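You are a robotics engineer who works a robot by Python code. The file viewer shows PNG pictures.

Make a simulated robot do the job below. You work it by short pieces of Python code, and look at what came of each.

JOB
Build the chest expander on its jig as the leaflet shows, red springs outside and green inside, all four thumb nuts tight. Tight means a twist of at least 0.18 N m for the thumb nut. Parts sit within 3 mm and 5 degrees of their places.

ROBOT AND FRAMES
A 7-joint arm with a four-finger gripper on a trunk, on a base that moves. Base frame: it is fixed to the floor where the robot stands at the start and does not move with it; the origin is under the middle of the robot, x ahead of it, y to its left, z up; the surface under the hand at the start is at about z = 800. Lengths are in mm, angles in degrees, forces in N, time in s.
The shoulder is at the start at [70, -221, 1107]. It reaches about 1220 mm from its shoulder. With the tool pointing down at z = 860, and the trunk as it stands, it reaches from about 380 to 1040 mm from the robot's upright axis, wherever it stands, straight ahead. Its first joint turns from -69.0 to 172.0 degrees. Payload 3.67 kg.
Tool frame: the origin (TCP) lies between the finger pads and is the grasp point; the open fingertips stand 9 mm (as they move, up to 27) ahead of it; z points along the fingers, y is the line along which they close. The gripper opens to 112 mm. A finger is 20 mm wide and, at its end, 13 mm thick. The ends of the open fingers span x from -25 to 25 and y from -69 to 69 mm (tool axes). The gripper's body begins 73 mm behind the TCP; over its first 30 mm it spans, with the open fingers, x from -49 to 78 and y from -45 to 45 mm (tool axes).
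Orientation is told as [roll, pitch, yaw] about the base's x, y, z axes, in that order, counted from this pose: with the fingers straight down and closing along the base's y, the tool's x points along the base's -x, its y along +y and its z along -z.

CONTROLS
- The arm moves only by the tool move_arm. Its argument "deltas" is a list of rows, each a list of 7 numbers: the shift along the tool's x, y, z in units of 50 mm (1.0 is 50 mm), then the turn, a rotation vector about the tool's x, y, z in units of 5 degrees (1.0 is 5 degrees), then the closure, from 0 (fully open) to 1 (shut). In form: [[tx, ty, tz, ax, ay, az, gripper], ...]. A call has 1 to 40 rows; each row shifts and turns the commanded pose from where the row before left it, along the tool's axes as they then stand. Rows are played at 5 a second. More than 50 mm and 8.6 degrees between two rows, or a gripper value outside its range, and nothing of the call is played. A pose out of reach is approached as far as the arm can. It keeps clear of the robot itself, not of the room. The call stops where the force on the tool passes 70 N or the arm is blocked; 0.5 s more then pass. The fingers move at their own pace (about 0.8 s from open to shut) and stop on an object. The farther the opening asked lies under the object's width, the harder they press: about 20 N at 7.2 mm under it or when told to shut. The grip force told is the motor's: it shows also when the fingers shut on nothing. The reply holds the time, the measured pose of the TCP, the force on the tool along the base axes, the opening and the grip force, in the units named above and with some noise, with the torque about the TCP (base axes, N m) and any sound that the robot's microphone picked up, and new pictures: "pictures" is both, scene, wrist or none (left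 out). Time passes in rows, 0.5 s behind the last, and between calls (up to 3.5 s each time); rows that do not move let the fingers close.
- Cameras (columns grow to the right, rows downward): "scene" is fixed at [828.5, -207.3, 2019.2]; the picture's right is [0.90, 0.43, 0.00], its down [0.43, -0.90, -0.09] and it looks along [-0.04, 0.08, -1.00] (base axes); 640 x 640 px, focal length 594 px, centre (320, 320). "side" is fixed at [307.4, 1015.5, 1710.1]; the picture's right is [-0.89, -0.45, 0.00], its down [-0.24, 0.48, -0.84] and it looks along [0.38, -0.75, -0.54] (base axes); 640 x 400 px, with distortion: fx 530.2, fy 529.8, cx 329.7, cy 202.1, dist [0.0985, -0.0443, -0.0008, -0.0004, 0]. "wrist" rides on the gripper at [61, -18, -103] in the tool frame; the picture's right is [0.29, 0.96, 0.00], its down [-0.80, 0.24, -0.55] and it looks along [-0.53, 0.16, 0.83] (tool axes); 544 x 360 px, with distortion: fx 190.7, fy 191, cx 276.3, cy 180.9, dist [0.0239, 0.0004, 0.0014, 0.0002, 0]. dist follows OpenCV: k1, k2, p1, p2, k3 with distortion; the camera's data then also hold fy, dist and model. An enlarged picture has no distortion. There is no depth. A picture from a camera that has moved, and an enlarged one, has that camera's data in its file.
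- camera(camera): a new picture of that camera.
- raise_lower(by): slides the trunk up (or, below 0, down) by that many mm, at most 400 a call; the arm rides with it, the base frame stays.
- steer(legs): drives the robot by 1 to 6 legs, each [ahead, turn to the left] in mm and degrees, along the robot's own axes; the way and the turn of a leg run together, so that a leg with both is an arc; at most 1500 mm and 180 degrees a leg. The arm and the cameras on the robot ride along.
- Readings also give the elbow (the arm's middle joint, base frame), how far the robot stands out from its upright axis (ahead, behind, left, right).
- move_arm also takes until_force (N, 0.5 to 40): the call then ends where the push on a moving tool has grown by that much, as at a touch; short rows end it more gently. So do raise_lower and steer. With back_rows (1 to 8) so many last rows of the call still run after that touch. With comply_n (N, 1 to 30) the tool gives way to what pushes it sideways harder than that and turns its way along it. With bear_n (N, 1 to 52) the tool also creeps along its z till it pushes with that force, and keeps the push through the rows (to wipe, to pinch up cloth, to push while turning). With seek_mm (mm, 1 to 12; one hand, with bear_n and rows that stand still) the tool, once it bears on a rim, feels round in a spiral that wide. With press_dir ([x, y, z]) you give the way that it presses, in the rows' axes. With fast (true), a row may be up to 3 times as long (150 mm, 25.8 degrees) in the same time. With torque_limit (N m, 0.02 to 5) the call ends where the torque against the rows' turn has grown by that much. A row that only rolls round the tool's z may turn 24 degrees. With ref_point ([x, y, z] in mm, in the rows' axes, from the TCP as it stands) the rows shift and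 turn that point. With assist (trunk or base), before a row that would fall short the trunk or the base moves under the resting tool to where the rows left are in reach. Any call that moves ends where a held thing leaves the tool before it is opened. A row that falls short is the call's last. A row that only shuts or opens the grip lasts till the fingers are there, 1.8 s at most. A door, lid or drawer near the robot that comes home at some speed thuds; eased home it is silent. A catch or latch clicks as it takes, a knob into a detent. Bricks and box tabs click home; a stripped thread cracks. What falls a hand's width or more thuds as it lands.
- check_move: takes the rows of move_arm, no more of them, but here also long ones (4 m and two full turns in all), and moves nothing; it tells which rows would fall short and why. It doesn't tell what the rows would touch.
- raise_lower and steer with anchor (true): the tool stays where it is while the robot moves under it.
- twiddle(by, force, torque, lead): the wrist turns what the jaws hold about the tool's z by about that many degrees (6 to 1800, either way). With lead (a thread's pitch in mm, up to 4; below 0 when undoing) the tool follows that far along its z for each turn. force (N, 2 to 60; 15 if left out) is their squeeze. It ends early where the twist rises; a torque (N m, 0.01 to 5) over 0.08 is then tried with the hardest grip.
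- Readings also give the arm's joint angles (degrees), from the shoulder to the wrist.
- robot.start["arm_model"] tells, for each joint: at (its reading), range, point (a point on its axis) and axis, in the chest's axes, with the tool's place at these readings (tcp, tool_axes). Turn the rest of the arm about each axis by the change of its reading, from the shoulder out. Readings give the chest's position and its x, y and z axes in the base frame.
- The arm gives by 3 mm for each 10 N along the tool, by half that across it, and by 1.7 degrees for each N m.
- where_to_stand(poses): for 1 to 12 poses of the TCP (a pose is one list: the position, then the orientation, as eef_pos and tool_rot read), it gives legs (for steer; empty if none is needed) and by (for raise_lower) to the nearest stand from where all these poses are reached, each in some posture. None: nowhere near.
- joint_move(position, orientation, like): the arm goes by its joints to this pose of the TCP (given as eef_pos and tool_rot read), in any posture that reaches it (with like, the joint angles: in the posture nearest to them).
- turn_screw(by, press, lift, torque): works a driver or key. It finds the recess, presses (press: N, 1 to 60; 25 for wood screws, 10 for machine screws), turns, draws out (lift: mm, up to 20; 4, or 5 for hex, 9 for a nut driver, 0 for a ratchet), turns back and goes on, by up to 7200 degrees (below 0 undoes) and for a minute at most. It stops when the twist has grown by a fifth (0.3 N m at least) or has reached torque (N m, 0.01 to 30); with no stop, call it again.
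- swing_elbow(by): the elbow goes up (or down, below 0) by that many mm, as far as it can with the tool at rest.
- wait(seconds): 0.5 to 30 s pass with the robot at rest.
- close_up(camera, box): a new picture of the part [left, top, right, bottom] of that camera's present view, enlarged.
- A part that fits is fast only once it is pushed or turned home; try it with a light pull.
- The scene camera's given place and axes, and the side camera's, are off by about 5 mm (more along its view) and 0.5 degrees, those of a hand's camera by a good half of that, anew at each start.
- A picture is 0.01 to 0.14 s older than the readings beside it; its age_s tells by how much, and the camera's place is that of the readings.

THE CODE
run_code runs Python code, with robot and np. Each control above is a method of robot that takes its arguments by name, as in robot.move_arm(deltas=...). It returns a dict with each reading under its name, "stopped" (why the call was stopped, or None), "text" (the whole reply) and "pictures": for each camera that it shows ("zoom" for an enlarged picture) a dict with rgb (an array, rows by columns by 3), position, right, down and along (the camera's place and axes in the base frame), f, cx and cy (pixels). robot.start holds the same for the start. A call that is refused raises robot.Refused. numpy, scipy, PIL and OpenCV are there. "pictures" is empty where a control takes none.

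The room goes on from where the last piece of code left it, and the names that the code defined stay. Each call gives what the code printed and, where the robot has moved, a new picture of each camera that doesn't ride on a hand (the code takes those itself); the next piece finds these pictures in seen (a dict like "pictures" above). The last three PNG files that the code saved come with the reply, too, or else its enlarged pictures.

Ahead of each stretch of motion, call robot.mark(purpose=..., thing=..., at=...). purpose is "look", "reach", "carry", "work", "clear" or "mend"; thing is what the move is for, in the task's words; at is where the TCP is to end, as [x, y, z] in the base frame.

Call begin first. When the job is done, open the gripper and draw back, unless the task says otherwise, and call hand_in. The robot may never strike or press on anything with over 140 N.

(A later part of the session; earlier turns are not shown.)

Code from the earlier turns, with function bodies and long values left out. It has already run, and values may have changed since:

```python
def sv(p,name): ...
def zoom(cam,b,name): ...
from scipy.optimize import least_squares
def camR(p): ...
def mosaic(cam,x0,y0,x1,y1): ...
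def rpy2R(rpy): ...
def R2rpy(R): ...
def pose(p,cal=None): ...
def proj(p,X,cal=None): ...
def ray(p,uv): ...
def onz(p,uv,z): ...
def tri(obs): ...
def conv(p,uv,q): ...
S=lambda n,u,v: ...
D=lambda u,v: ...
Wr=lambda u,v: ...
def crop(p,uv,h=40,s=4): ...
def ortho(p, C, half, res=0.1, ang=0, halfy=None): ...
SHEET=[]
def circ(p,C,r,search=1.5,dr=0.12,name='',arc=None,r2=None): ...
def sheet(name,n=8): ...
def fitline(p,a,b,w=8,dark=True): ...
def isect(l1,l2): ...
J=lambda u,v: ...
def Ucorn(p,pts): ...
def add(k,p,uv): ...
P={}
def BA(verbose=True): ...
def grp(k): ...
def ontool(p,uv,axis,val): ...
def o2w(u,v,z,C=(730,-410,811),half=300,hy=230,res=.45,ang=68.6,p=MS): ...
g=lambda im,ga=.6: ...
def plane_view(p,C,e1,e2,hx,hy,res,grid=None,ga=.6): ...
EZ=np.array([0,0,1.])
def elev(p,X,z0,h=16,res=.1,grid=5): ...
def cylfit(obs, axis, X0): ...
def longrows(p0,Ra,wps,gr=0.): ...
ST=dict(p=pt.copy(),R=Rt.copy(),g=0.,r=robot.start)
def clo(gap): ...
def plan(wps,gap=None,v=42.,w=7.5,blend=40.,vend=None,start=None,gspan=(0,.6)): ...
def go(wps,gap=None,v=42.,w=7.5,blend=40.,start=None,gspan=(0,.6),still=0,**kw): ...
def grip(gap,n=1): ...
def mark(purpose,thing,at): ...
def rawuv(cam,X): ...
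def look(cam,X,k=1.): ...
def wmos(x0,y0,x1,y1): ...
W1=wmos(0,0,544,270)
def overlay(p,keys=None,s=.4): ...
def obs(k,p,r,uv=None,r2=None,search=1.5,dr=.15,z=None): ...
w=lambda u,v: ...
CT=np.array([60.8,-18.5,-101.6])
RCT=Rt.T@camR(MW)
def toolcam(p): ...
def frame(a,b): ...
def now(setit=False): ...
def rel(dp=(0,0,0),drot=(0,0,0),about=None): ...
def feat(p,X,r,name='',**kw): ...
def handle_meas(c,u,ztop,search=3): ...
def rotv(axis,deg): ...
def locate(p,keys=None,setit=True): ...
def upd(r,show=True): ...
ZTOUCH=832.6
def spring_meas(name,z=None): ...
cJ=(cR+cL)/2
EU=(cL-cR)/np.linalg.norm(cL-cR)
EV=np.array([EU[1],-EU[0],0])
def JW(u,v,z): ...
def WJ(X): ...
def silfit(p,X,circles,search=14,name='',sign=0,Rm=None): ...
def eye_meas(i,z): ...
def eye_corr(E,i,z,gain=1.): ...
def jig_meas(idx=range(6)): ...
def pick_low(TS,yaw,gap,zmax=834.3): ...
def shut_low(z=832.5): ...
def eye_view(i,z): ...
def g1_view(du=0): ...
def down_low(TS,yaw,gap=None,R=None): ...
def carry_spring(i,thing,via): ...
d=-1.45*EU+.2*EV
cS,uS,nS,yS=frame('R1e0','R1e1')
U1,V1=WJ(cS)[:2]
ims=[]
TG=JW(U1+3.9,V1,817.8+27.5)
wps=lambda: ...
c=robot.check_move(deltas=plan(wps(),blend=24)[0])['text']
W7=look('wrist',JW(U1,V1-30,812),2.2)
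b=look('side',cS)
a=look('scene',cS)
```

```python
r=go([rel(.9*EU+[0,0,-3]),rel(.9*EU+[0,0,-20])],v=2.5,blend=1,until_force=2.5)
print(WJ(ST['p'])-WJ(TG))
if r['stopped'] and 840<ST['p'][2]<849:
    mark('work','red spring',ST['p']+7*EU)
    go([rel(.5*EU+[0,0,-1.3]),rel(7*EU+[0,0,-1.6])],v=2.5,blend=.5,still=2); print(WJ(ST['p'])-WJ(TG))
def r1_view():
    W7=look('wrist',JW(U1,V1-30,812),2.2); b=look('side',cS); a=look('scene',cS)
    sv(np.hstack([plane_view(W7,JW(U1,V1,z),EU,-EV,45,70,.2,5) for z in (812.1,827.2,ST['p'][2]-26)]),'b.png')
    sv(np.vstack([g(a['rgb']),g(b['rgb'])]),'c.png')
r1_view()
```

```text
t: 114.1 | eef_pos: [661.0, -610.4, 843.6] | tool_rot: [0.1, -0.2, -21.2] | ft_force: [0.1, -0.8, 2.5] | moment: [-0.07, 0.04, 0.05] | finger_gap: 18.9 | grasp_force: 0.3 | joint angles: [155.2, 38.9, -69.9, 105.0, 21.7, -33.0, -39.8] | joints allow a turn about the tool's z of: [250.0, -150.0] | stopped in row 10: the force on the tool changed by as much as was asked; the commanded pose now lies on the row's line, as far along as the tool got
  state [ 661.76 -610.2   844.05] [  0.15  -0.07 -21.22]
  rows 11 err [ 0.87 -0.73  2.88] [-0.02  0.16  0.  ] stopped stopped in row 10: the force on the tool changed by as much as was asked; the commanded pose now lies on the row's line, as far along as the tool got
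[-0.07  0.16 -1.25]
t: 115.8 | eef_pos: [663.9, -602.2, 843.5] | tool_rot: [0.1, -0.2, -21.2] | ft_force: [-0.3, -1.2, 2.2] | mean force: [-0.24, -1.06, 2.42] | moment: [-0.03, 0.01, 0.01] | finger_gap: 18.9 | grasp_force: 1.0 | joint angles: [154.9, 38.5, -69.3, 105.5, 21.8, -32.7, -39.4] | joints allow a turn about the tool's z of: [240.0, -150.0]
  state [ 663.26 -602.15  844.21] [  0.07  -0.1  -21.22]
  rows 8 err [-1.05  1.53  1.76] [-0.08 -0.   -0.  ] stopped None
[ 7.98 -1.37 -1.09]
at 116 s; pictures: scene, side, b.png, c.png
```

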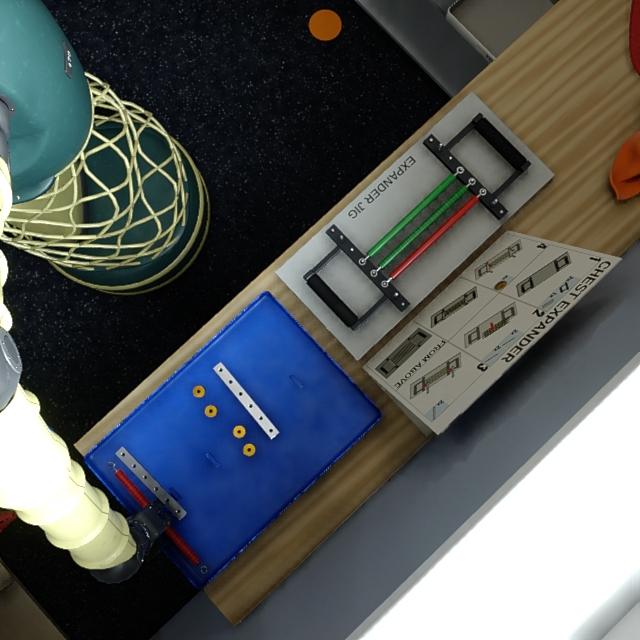

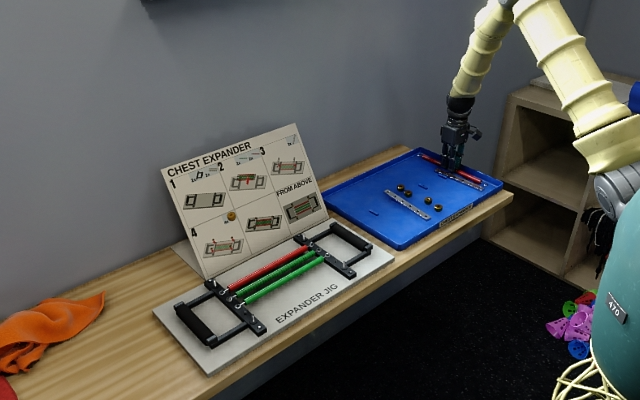

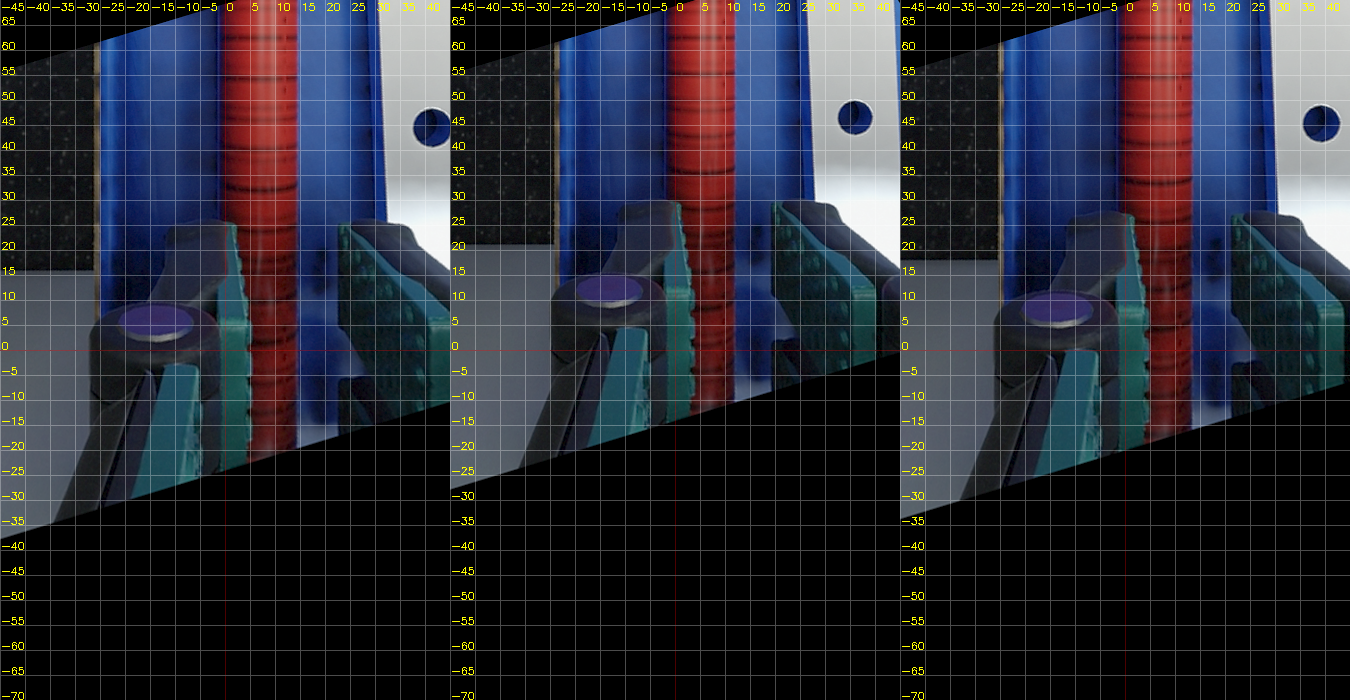

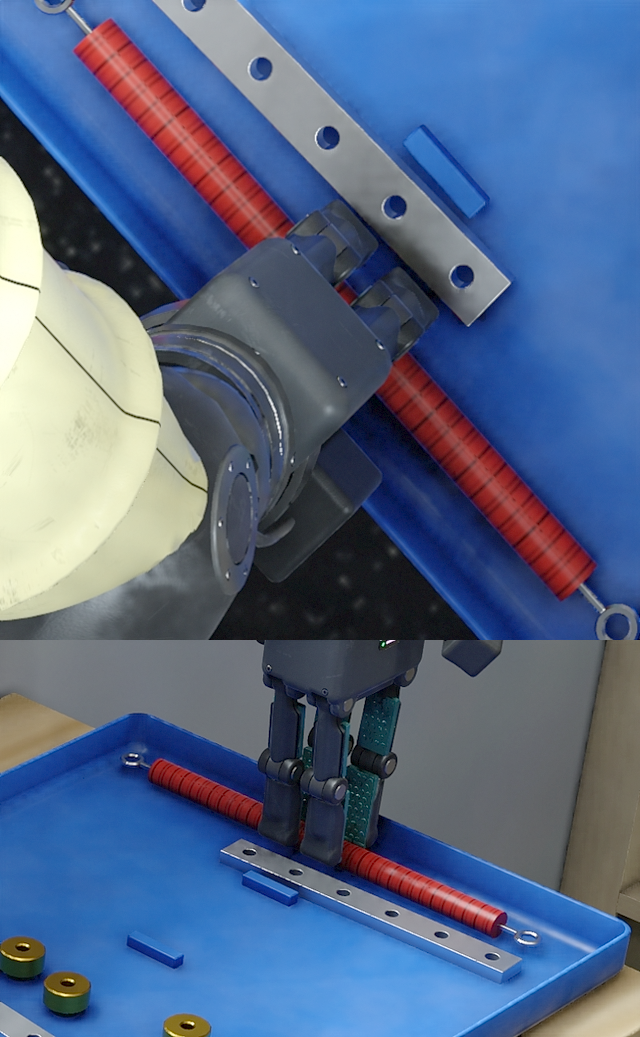

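```python
P['R1e0']=JW(U1+7,-61.3,813.3); P['R1e1']=JW(U1+7,218.6,813.3); spring_meas('R1'); sheet('a.png')
cS,uS,nS,yS=frame('R1e0','R1e1'); print(WJ(cS)-[U1,V1,0],yS,np.linalg.norm(P['R1e0']-P['R1e1']))
TS=np.r_[cS[:2],ZTOUCH]; mark('reach','red spring',TS)
go([rel(-1.5*EU+[0,0,2]),rel(-4.9*EU+[0,0,1.5]),rel(-4.9*EU+[0,0,-9.6])],v=3,blend=1,still=2)
print('lateral',(ST['p']-TS)@nS); r1_view()
```

```text
[  6.52  -0.51 813.28] -21.35241306537922 280.1406615704473
t: 117.9 | eef_pos: [660.9, -607.2, 832.9] | tool_rot: [0.2, -0.3, -21.2] | ft_force: [0.0, -1.1, 0.0] | mean force: [0.06, 0.16, -0.13] | moment: [0.03, -0.03, 0.02] | finger_gap: 18.9 | grasp_force: 0.1 | joint angles: [154.9, 39.7, -69.2, 105.1, 21.8, -31.9, -39.7] | joints allow a turn about the tool's z of: [240.0, -150.0]
  state [ 661.31 -607.07  833.3 ] [  0.17  -0.19 -21.2 ]
  rows 10 err [-0.17 -0.36 -1.3 ] [ 0.06 -0.11  0.02] stopped None
lateral 0.0599289041946006
at 118 s; pictures: scene, side, a.png, b.png, c.png
```

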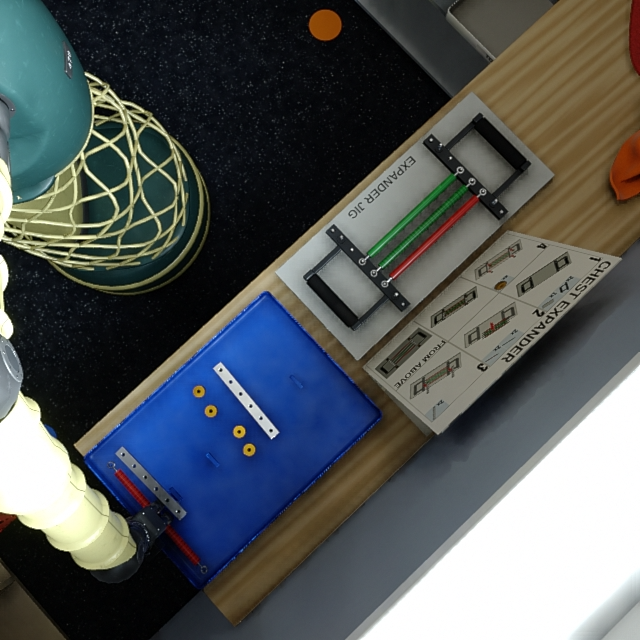

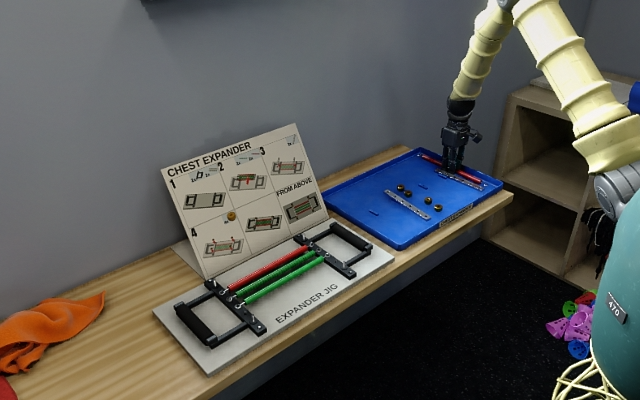

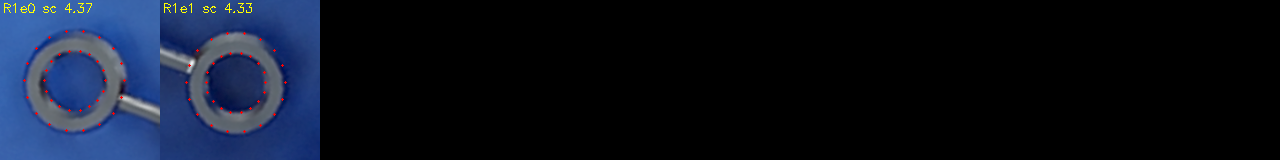

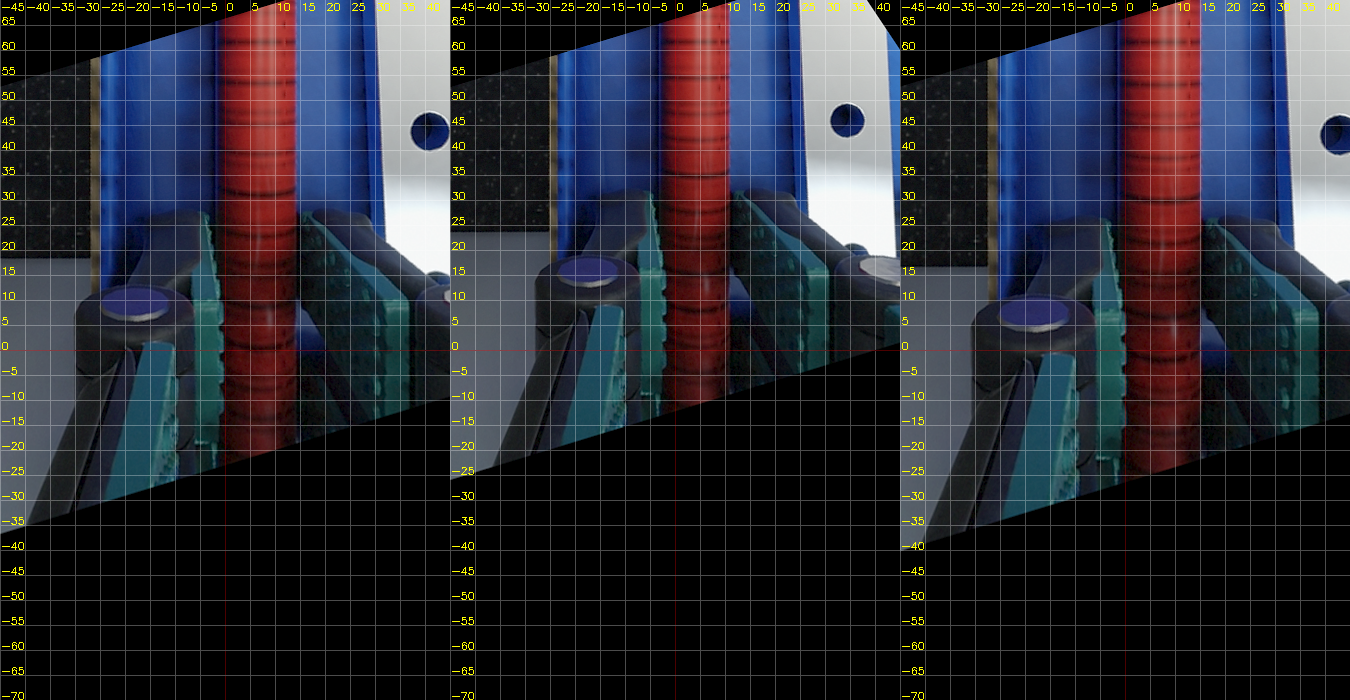

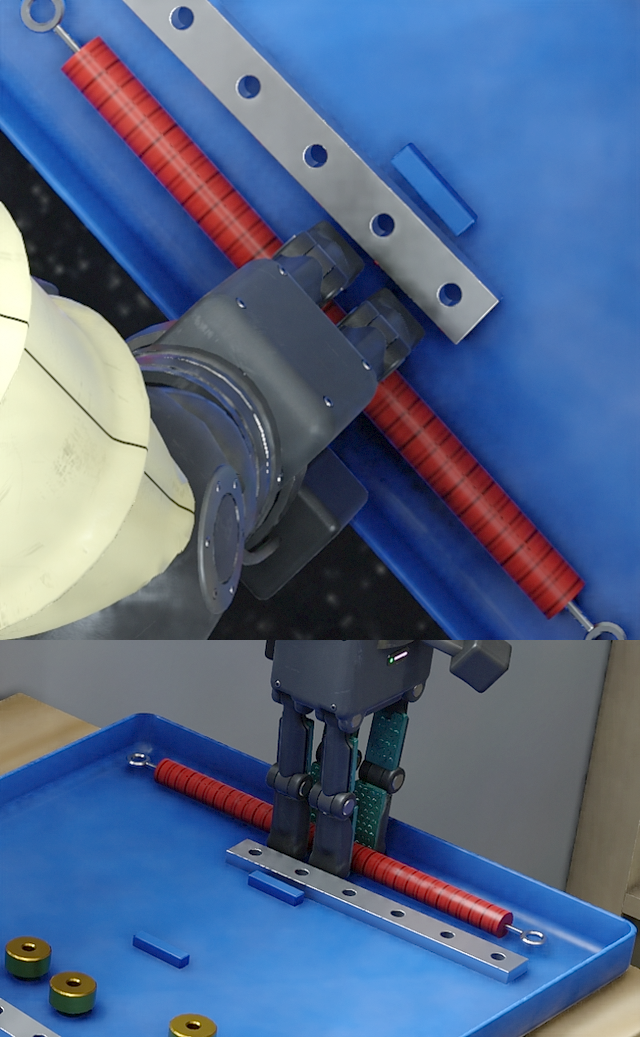

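```python
jig_meas(); SHEET.clear()
shut_low()
assert 14<ST['r']['finger_gap']<16.2 and ST['p'][2]<833.8
E=carry_spring(1,'red spring',[])
```

```text
R moved [(0, -0.04, -0.01), (1, -0.03, -0.02), (2, -0.05, -0.03), (3, -0.06, -0.1), (4, -0.01, -0.04), (5, -0.0, -0.04)]
L moved [(0, 0.0, -0.0), (1, 0.0, 0.01), (2, -0.15, 0.02), (3, -0.05, 0.07), (4, 0.02, -0.0), (5, -0.0, -0.0)]
t: 119.0 | eef_pos: [663.0, -607.2, 830.8] | tool_rot: [0.2, -0.2, -21.2] | ft_force: [0.2, 0.1, 0.0] | mean force: [0.3, -0.11, -0.21] | moment: [-0.07, -0.12, -0.02] | finger_gap: 15.1 | grasp_force: 19.8 | joint angles: [154.9, 39.8, -69.2, 105.1, 21.8, -31.9, -39.7] | joints allow a turn about the tool's z of: [240.0, -150.0]
  state [ 662.11 -605.93  831.96] [  0.2   -0.17 -21.26]
t: 121.1 | eef_pos: [662.6, -609.0, 858.2] | tool_rot: [0.5, 0.0, -21.4] | ft_force: [-0.3, -0.2, -1.4] | moment: [-0.02, -0.02, 0.0] | finger_gap: 15.1 | grasp_force: 19.7 | joint angles: [156.0, 37.3, -70.6, 105.3, 21.3, -34.3, -39.4] | joints allow a turn about the tool's z of: [240.0, -150.0]
  state [ 662.21 -609.2   859.7 ] [  0.4    0.01 -21.3 ]
  rows 5 err [ 0.1  -3.26 -2.26] [ 0.25  0.1  -0.04] stopped None
every row is in reach
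t: 127.7 | eef_pos: [834.2, 172.3, 866.2] | tool_rot: [0.0, 0.0, 68.6] | ft_force: [-0.1, 0.0, -1.6] | mean force: [0.03, -0.16, -1.62] | moment: [0.01, -0.02, -0.02] | finger_gap: 15.1 | grasp_force: 19.9 | joint angles: [133.0, -0.4, -8.0, 94.3, 9.6, -39.5, -49.6] | joints allow a turn about the tool's z of: [110.0, -170.0]
  state [833.47 172.33 867.04] [-0.03  0.11 68.6 ]
  rows 29 err [ 1.42 -2.35  1.04] [-0.11  0.02 -0.24] stopped None
R du,dv,z -1.58 1.21 842.69 [1.08, 1.08] | L -1.49 3.33 845.14 | expected z 846.84
at 128 s; pictures: scene, side, b.png, a.png, c.png
```

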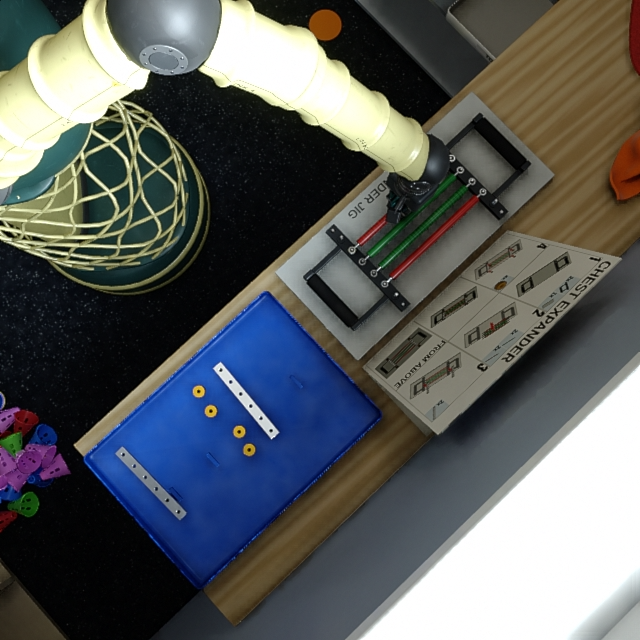

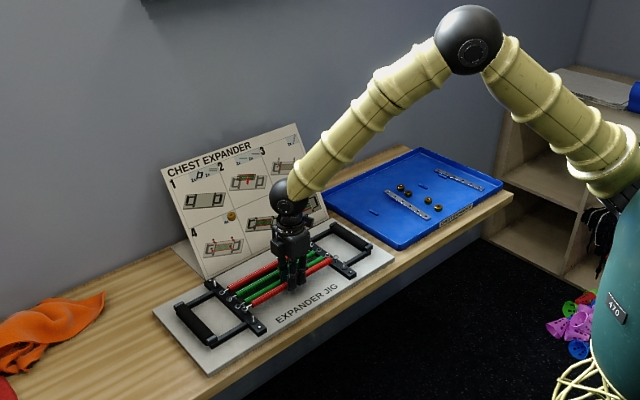

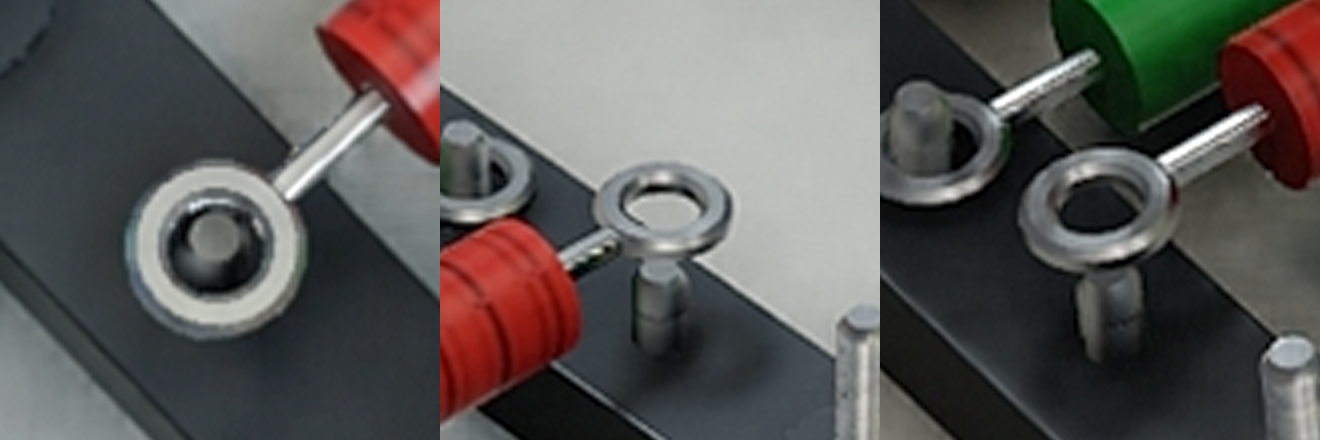

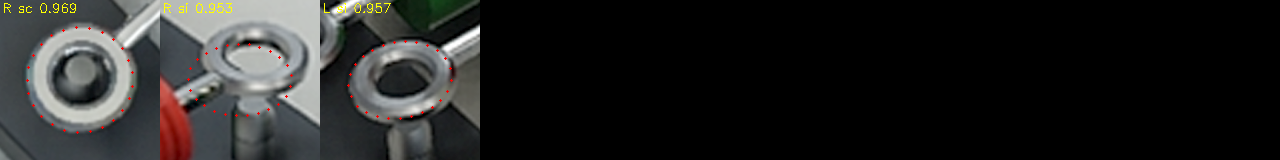

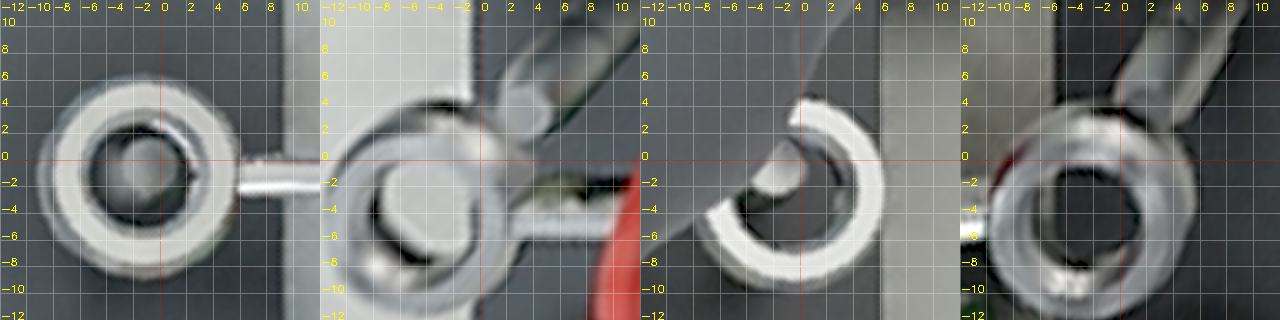

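```python
go([rel(2.1*EU-2.0*EV+[0,0,-3],[0,0,.17])],v=4,still=2)
eye_view(1,ST['p'][2]-20.7)
```

```text
t: 128.7 | eef_pos: [832.8, 176.2, 862.5] | tool_rot: [0.1, 0.1, 68.6] | ft_force: [-0.5, -0.4, -0.4] | mean force: [-0.16, 0.04, -1.48] | moment: [0.0, -0.01, 0.0] | finger_gap: 15.1 | grasp_force: 20.0 | joint angles: [132.7, -0.6, -7.8, 94.1, 9.7, -39.3, -49.4] | joints allow a turn about the tool's z of: [110.0, -170.0]
  state [832.98 175.26 863.01] [ 0.02  0.13 68.62]
  rows 5 err [ 0.61  0.25 -1.03] [-0.    0.05 -0.16] stopped None
at 129 s; pictures: scene, side, c.png
```

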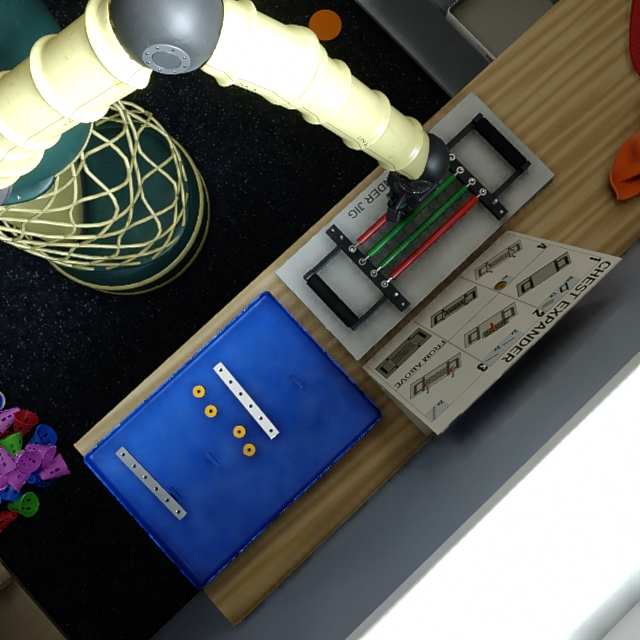

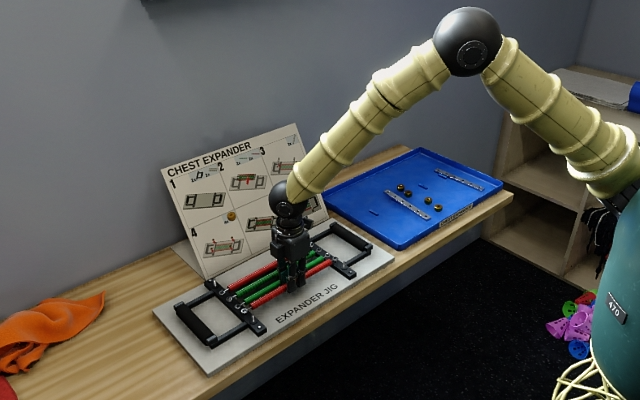

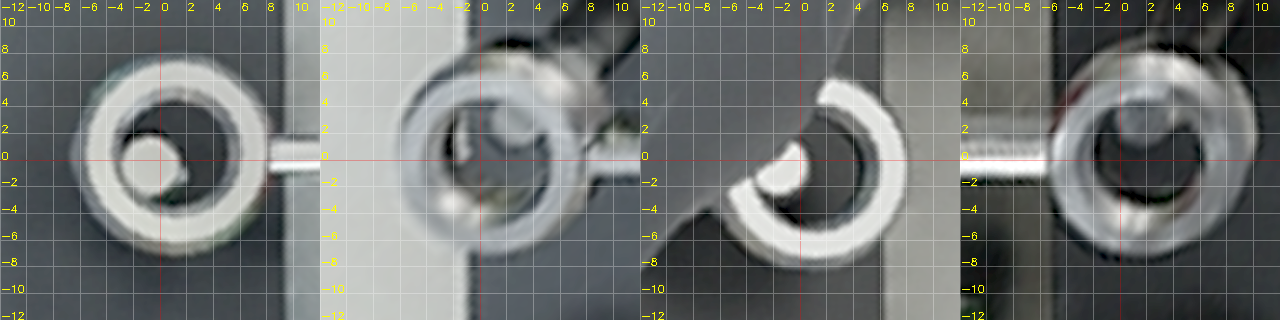

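```python
d=-.8*EU
go([rel(d+[0,0,-.5]),rel(d+[0,0,-10.5])],v=2.2,blend=.4,until_force=3.5)
eye_view(1,ST['p'][2]-20.7)
```

```text
t: 130.3 | eef_pos: [834.2, 176.3, 852.1] | tool_rot: [0.2, 0.0, 68.7] | ft_force: [-0.8, 0.1, -2.0] | moment: [0.04, 0.01, 0.11] | finger_gap: 15.6 | grasp_force: 20.0 | joint angles: [131.9, -0.3, -7.6, 94.1, 9.6, -38.5, -49.6] | joints allow a turn about the tool's z of: [110.0, -170.0]
  state [834.12 175.52 853.68] [ 0.11 -0.01 68.76]
  rows 7 err [1.43 1.01 1.17] [0.16 0.03 0.14] stopped None
at 130 s; pictures: scene, side, c.png
```

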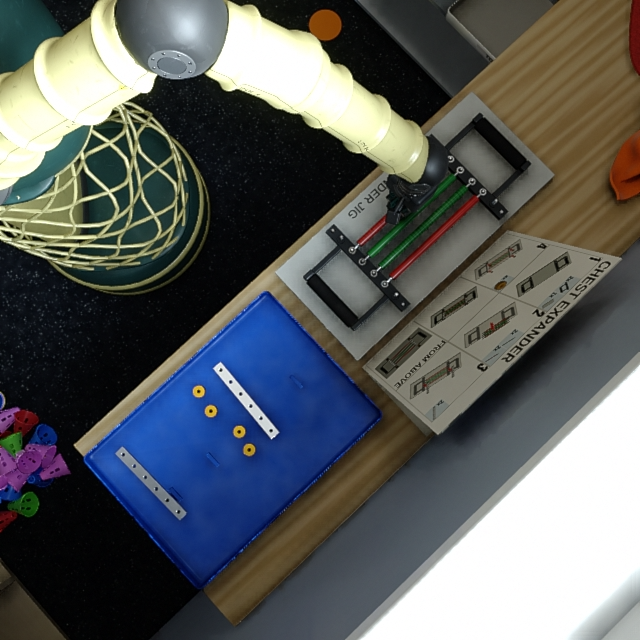

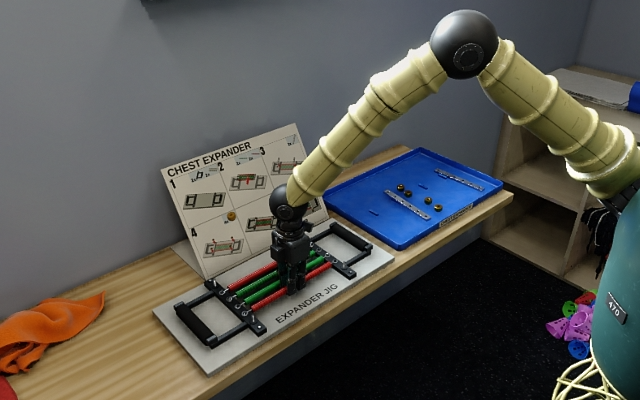

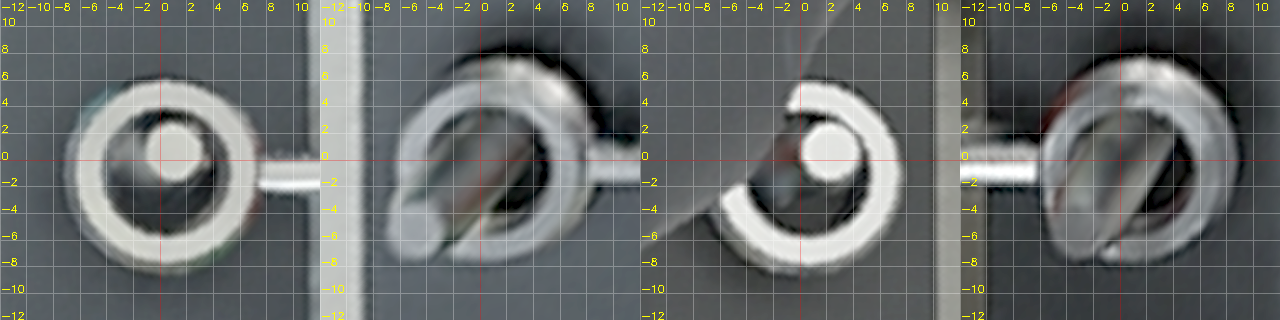

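```python
def strip_meas(Sx):
    a=look('scene',(P[Sx+'_2']+P[Sx+'_3'])/2)
    for i in range(6):
        k=f'{Sx}_{i}'; X=onz(*feat(a,P[k],3.75,k,search=1.,dr=.06),P[k][2]); print(k,X,(X-P[k])[:2])
    SHEET.clear()
    u=P[Sx+'_5']-P[Sx+'_0']; u/=np.linalg.norm(u); y=np.cross(EZ,u); y/=np.linalg.norm(y); R=np.c_[-u,y,np.cross(-u,y)]
    return P[Sx+'_2'].copy(),R
H2,RS=strip_meas('S1'); TS=H2-RS[:,2]*(27.8-6.3); print(TS,R2rpy(RS))
mark('clear','red spring',ST['p'])
ST['g']=clo(19.5); upd(robot.move_arm(deltas=[[0,.01,.016,0,0,0,1.],[0,0,0,0,0,0,ST['g']]]))
mark('reach','clamp strip',TS)
go([rel([0,0,52]),(TS+[0,0,62],RS),(TS+[0,0,14],None)],gap=28,gspan=(.2,1),blend=24,still=3)
print('off tool',ST['R'].T@(TS-ST['p']))
W9=wmos(170,0,400,180)
for k in ('S1_0','S1_1','S1_2'): obs(k,W9,3.85,search=2)
sheet('a.png'); locate(W9); print('off tool',ST['R'].T@(TS-ST['p'])); sv(overlay(W9,[f'S1_{i}' for i in range(6)],.5),'b.png')
jig_meas(); SHEET.clear(); sv(g(look('scene',cJ,2.2)['rgb'],.8),'c.png')
```

```text
S1_0 [ 646.08 -291.13  812.48] [-0.04  0.  ]
S1_1 [ 675.36 -303.97  814.36] [-0.04 -0.03]
S1_2 [ 704.68 -316.77  816.29] [-0.03  0.01]
S1_3 [ 734.01 -329.62  818.15] [-0.02 -0.04]
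S1_4 [ 763.3  -342.45  820.12] [-0.02  0.  ]
S1_5 [ 792.6  -355.31  821.99] [-0.02 -0.03]
[ 703.54 -316.27  837.76] [  0.    -3.4  -23.65]
t: 131.0 | eef_pos: [833.0, 175.0, 851.6] | tool_rot: [0.1, -0.1, 68.6] | ft_force: [-0.6, -0.6, -0.2] | moment: [0.03, 0.0, -0.02] | finger_gap: 18.5 | grasp_force: 0.0 | joint angles: [131.8, -0.3, -7.6, 94.1, 9.6, -38.3, -49.5] | joints allow a turn about the tool's z of: [110.0, -170.0]
  state [832.84 175.23 852.49] [ 0.08 -0.06 68.63]
t: 135.1 | eef_pos: [705.2, -317.4, 849.3] | tool_rot: [-0.3, -3.5, -23.6] | ft_force: [-0.6, 1.0, -0.2] | mean force: [0.01, 0.09, -0.01] | moment: [0.01, 0.02, 0.02] | finger_gap: 28.0 | grasp_force: 0.0 | joint angles: [147.2, 19.3, -45.7, 123.1, 31.8, -20.2, -22.2] | joints allow a turn about the tool's z of: [230.0, -230.0]
  state [ 704.49 -317.04  850.33] [ -0.32  -3.48 -23.55]
  rows 20 err [ 0.95 -0.78 -1.42] [-0.33  0.06  0.07] stopped None
off tool [ 1.94  0.4  12.48]
located [ 704.57 -317.18  850.16] [ -0.3   -3.49 -23.54] vs state [ 0.08 -0.14 -0.18] maxres 0.4
off tool [ 2.06  0.49 12.3 ]
R moved [(0, 0.0, 0.01), (1, 0.03, -0.01), (2, 0.0, -0.0), (3, 0.0, -0.0), (4, -0.01, 0.01), (5, 0.0, -0.0)]
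L moved [(0, -0.0, 0.0), (1, 0.01, -0.0), (2, -0.02, 0.01), (3, -0.0, 0.01), (4, -0.01, 0.01), (5, -0.0, -0.0)]
at 135 s; pictures: scene, side, a.png, b.png, c.png
```

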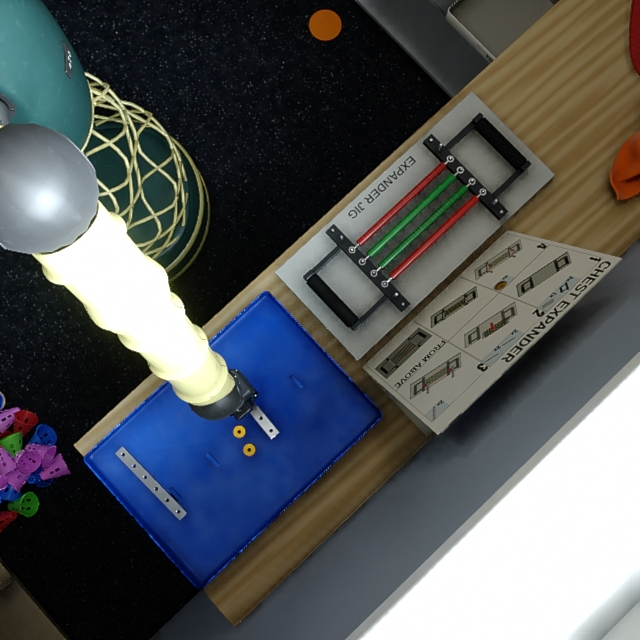

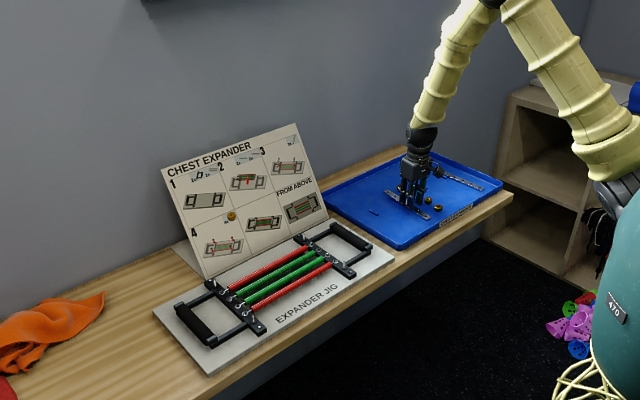

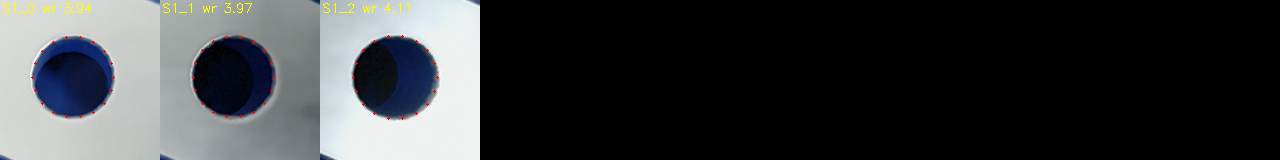

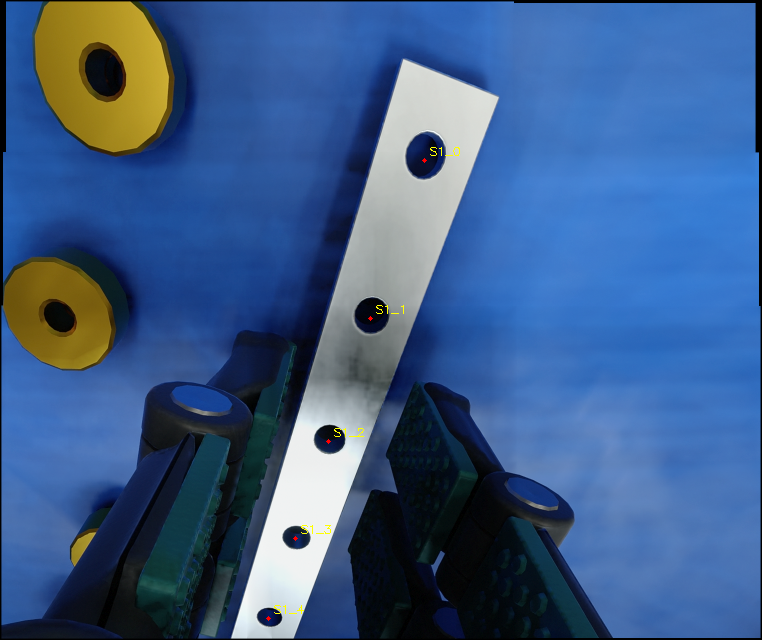

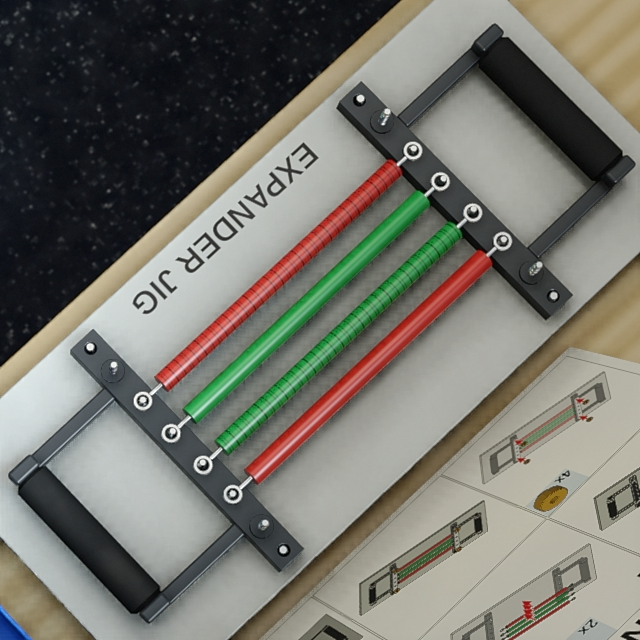

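```python
go([(TS,RS)],v=5,still=2); print('off tool',ST['R'].T@(TS-ST['p']))
grip(0,3)
assert 18<ST['r']['finger_gap']<21.5
def inhand(z0=21.5):
    out=[]
    for x in (64,32,0):
        X=np.array([x,0,z0]); q=toolcam(look('wrist',ST['p']+ST['R']@X)); F=np.diag([1.,-1,-1])
        q['position']=F@CT; q['_R']=F@RCT
        _,Y,rr=circ(q,F@X,3.9,search=3,dr=.1,name=f'x{x}'); out.append((q,proj(q,Y)))
    def f(v): return np.concatenate([proj(q,np.array([v[0]+x,v[1]+v[3]*x/100,v[2]+v[4]*x/100]))-uv for (q,uv),x in zip(out,(64.1,32.05,0))]+[[v[4]/.5]])
    s=least_squares(f,[0,0,-z0,0,0]); v=s.x; print('in hand: hole2',F@v[:3],'slope y,z per 100',-v[3:],'res',abs(s.fun).max().round(2)); return F@v[:3]
HH=inhand()
def carry_strip(s):
    c,u,n,y=frame(f'J{s}0',f'J{s}5'); RP=rpy2R([0,0,y]); TP=np.r_[P[f'J{s}2'][:2],864]-RP@HH
    mark('carry','clamp strip',TP-[0,0,20])
    r=go([rel([0,0,30])],v=10)
    if not r['stopped'] and r['finger_gap']>17:
        go([(ST['T'][0]+[0,0,38],None),(TP+[0,0,30],RP),(TP+[0,0,.5],None)],start=ST['T'],blend=28,v=36,still=4)
carry_strip('R')
HH=inhand(); sheet('a.png')
def strip_view(s):
    z=(ST['p']+ST['R']@HH)[2]; ims=[]; V={}
    for i in (0,5):
        X=np.r_[P[f'J{s}{i}'][:2],z]; row=[]
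        for cam in ('scene','side','wrist'):
            V[cam,i]=look(cam,X); row.append(plane_view(V[cam,i],X,EU,-EV,14,14,.07,2,.8))
        ims.append(np.hstack(row))
    sv(np.vstack(ims),'b.png'); sv(np.vstack([g(V['side',0]['rgb'],.8),g(V['side',5]['rgb'],.8)]),'c.png'); print('z top',z); return V,z
V,z=strip_view('R')
```

```text
t: 136.8 | eef_pos: [704.9, -316.1, 839.4] | tool_rot: [0.1, -3.0, -23.6] | ft_force: [-0.3, -0.3, -0.6] | mean force: [0.28, 0.03, 0.42] | moment: [-0.04, 0.01, 0.0] | finger_gap: 28.0 | grasp_force: 0.1 | joint angles: [146.8, 20.6, -45.1, 122.9, 31.8, -19.5, -22.4] | joints allow a turn about the tool's z of: [230.0, -230.0]
  state [ 704.48 -315.88  839.74] [  0.08  -3.01 -23.57]
  rows 7 err [0.94 0.38 1.98] [0.23 0.33 0.08] stopped None
off tool [ 0.81 -0.73  1.94]
t: 137.8 | eef_pos: [704.9, -315.6, 839.8] | tool_rot: [0.2, -3.0, -23.6] | ft_force: [0.8, -0.3, -0.4] | mean force: [-0.02, 0.1, 0.01] | moment: [0.03, 0.01, 0.05] | finger_gap: 19.9 | grasp_force: 19.9 | joint angles: [146.8, 20.5, -45.1, 122.9, 31.8, -19.6, -22.4] | joints allow a turn about the tool's z of: [230.0, -230.0]
  state [ 704.52 -315.35  840.12] [  0.14  -3.   -23.56]
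in hand: hole2 [ 0.79  0.   23.83] slope y,z per 100 [0.   0.18] res 0.91
t: 139.2 | eef_pos: [703.5, -316.1, 868.5] | tool_rot: [0.2, -3.0, -23.6] | ft_force: [0.0, -0.1, -0.7] | moment: [0.03, 0.01, -0.01] | finger_gap: 19.9 | grasp_force: 19.8 | joint angles: [148.1, 17.5, -47.1, 123.1, 32.3, -23.1, -22.7] | joints allow a turn about the tool's z of: [230.0, -220.0]
  state [ 703.6  -315.77  869.5 ] [  0.17  -2.97 -23.55]
  rows 5 err [-0.92 -0.42 -0.62] [0.03 0.01 0.02] stopped None
t: 142.9 | eef_pos: [814.6, 33.8, 886.0] | tool_rot: [-0.1, -0.2, -20.8] | ft_force: [0.3, -0.9, -0.6] | mean force: [0.16, 0.13, -0.95] | moment: [0.02, 0.03, -0.02] | finger_gap: 19.9 | grasp_force: 20.1 | joint angles: [134.3, -9.1, -28.8, 105.8, 40.9, -42.0, 4.5] | joints allow a turn about the tool's z of: [60.0, -260.0]
  state [813.08  33.66 887.33] [ -0.12  -0.19 -20.83]
  rows 18 err [ 0.77  0.87 -1.  ] [-0.18 -0.13  0.31] stopped None
in hand: hole2 [ 0.71 -0.01 23.87] slope y,z per 100 [-0.07  0.13] res 0.58
z top 863.4613751585698
at 143 s; pictures: scene, side, a.png, b.png, c.png
```

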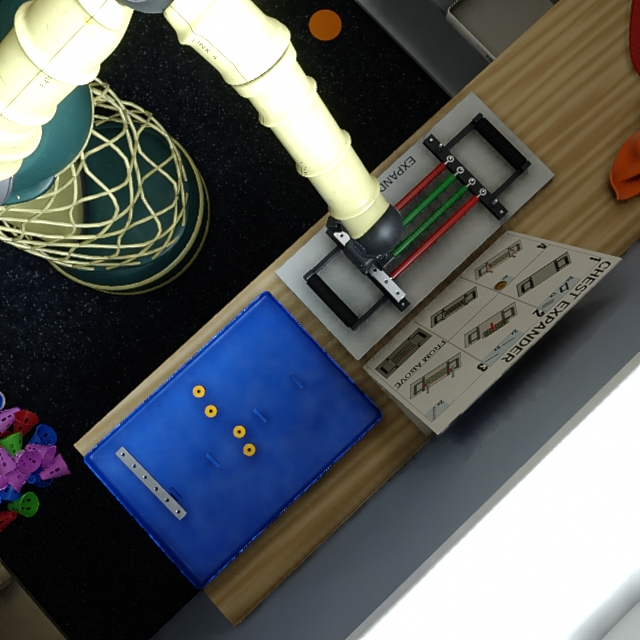

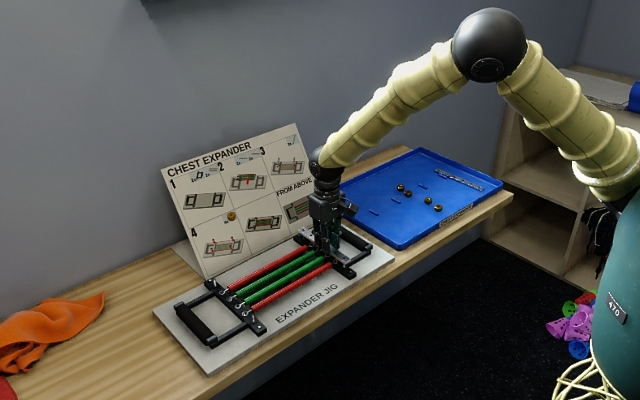

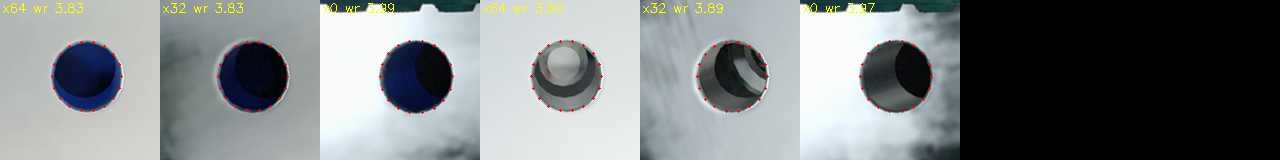

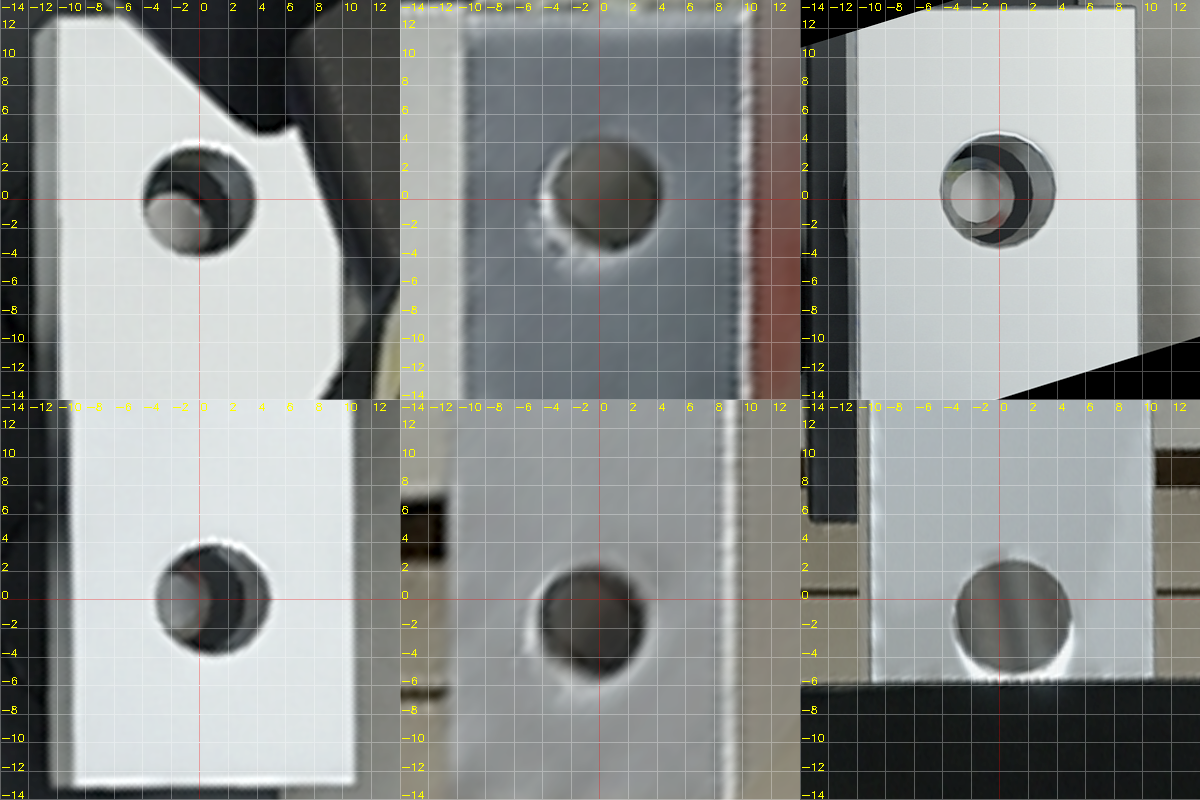

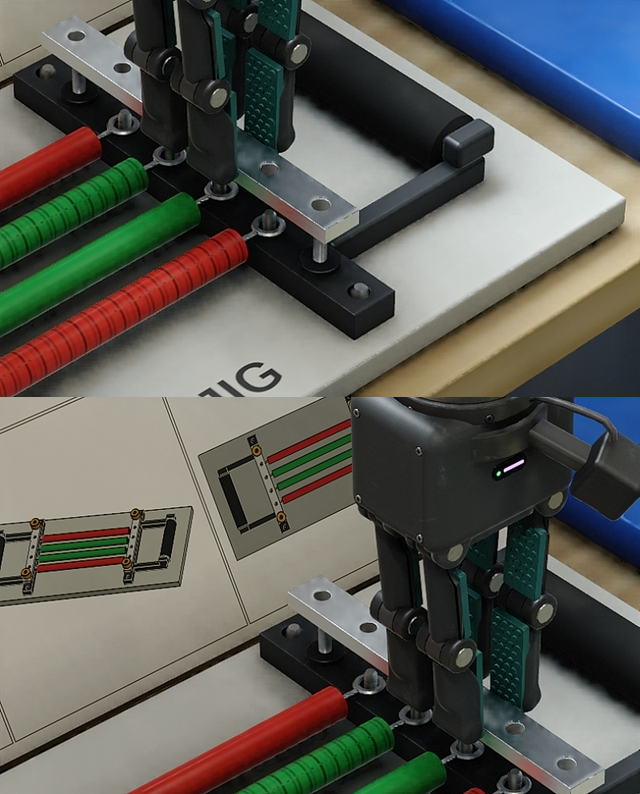

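```python
d=-.35*EU
go([rel(d+[0,0,-2],[0,0,-.25]),rel(d+[0,0,-23],[0,0,-.25])],v=3,blend=1,until_force=3)
HH=inhand(); SHEET.clear(); V,z=strip_view('R')
```

```text
t: 145.3 | eef_pos: [812.2, 31.6, 868.6] | tool_rot: [0.1, -0.2, -21.2] | ft_force: [0.3, 0.5, 0.0] | moment: [0.01, 0.0, 0.04] | finger_gap: 19.9 | grasp_force: 19.9 | joint angles: [133.1, -8.3, -28.1, 105.9, 41.4, -40.3, 4.4] | joints allow a turn about the tool's z of: [70.0, -260.0] | stopped in row 9: the force on the tool changed by as much as was asked; the commanded pose now lies on the row's line, as far along as the tool got
  state [811.64  32.23 868.99] [ -0.03  -0.16 -21.26]
  rows 10 err [-1.3  -1.11  4.66] [ 0.1  -0.   -0.18] stopped stopped in row 9: the force on the tool changed by as much as was asked; the commanded pose now lies on the row's line, as far along as the tool got
in hand: hole2 [ 0.67 -0.01 23.94] slope y,z per 100 [-0.22  0.14] res 0.64
z top 845.0517361211736
at 145 s; pictures: scene, side, b.png, c.png
```

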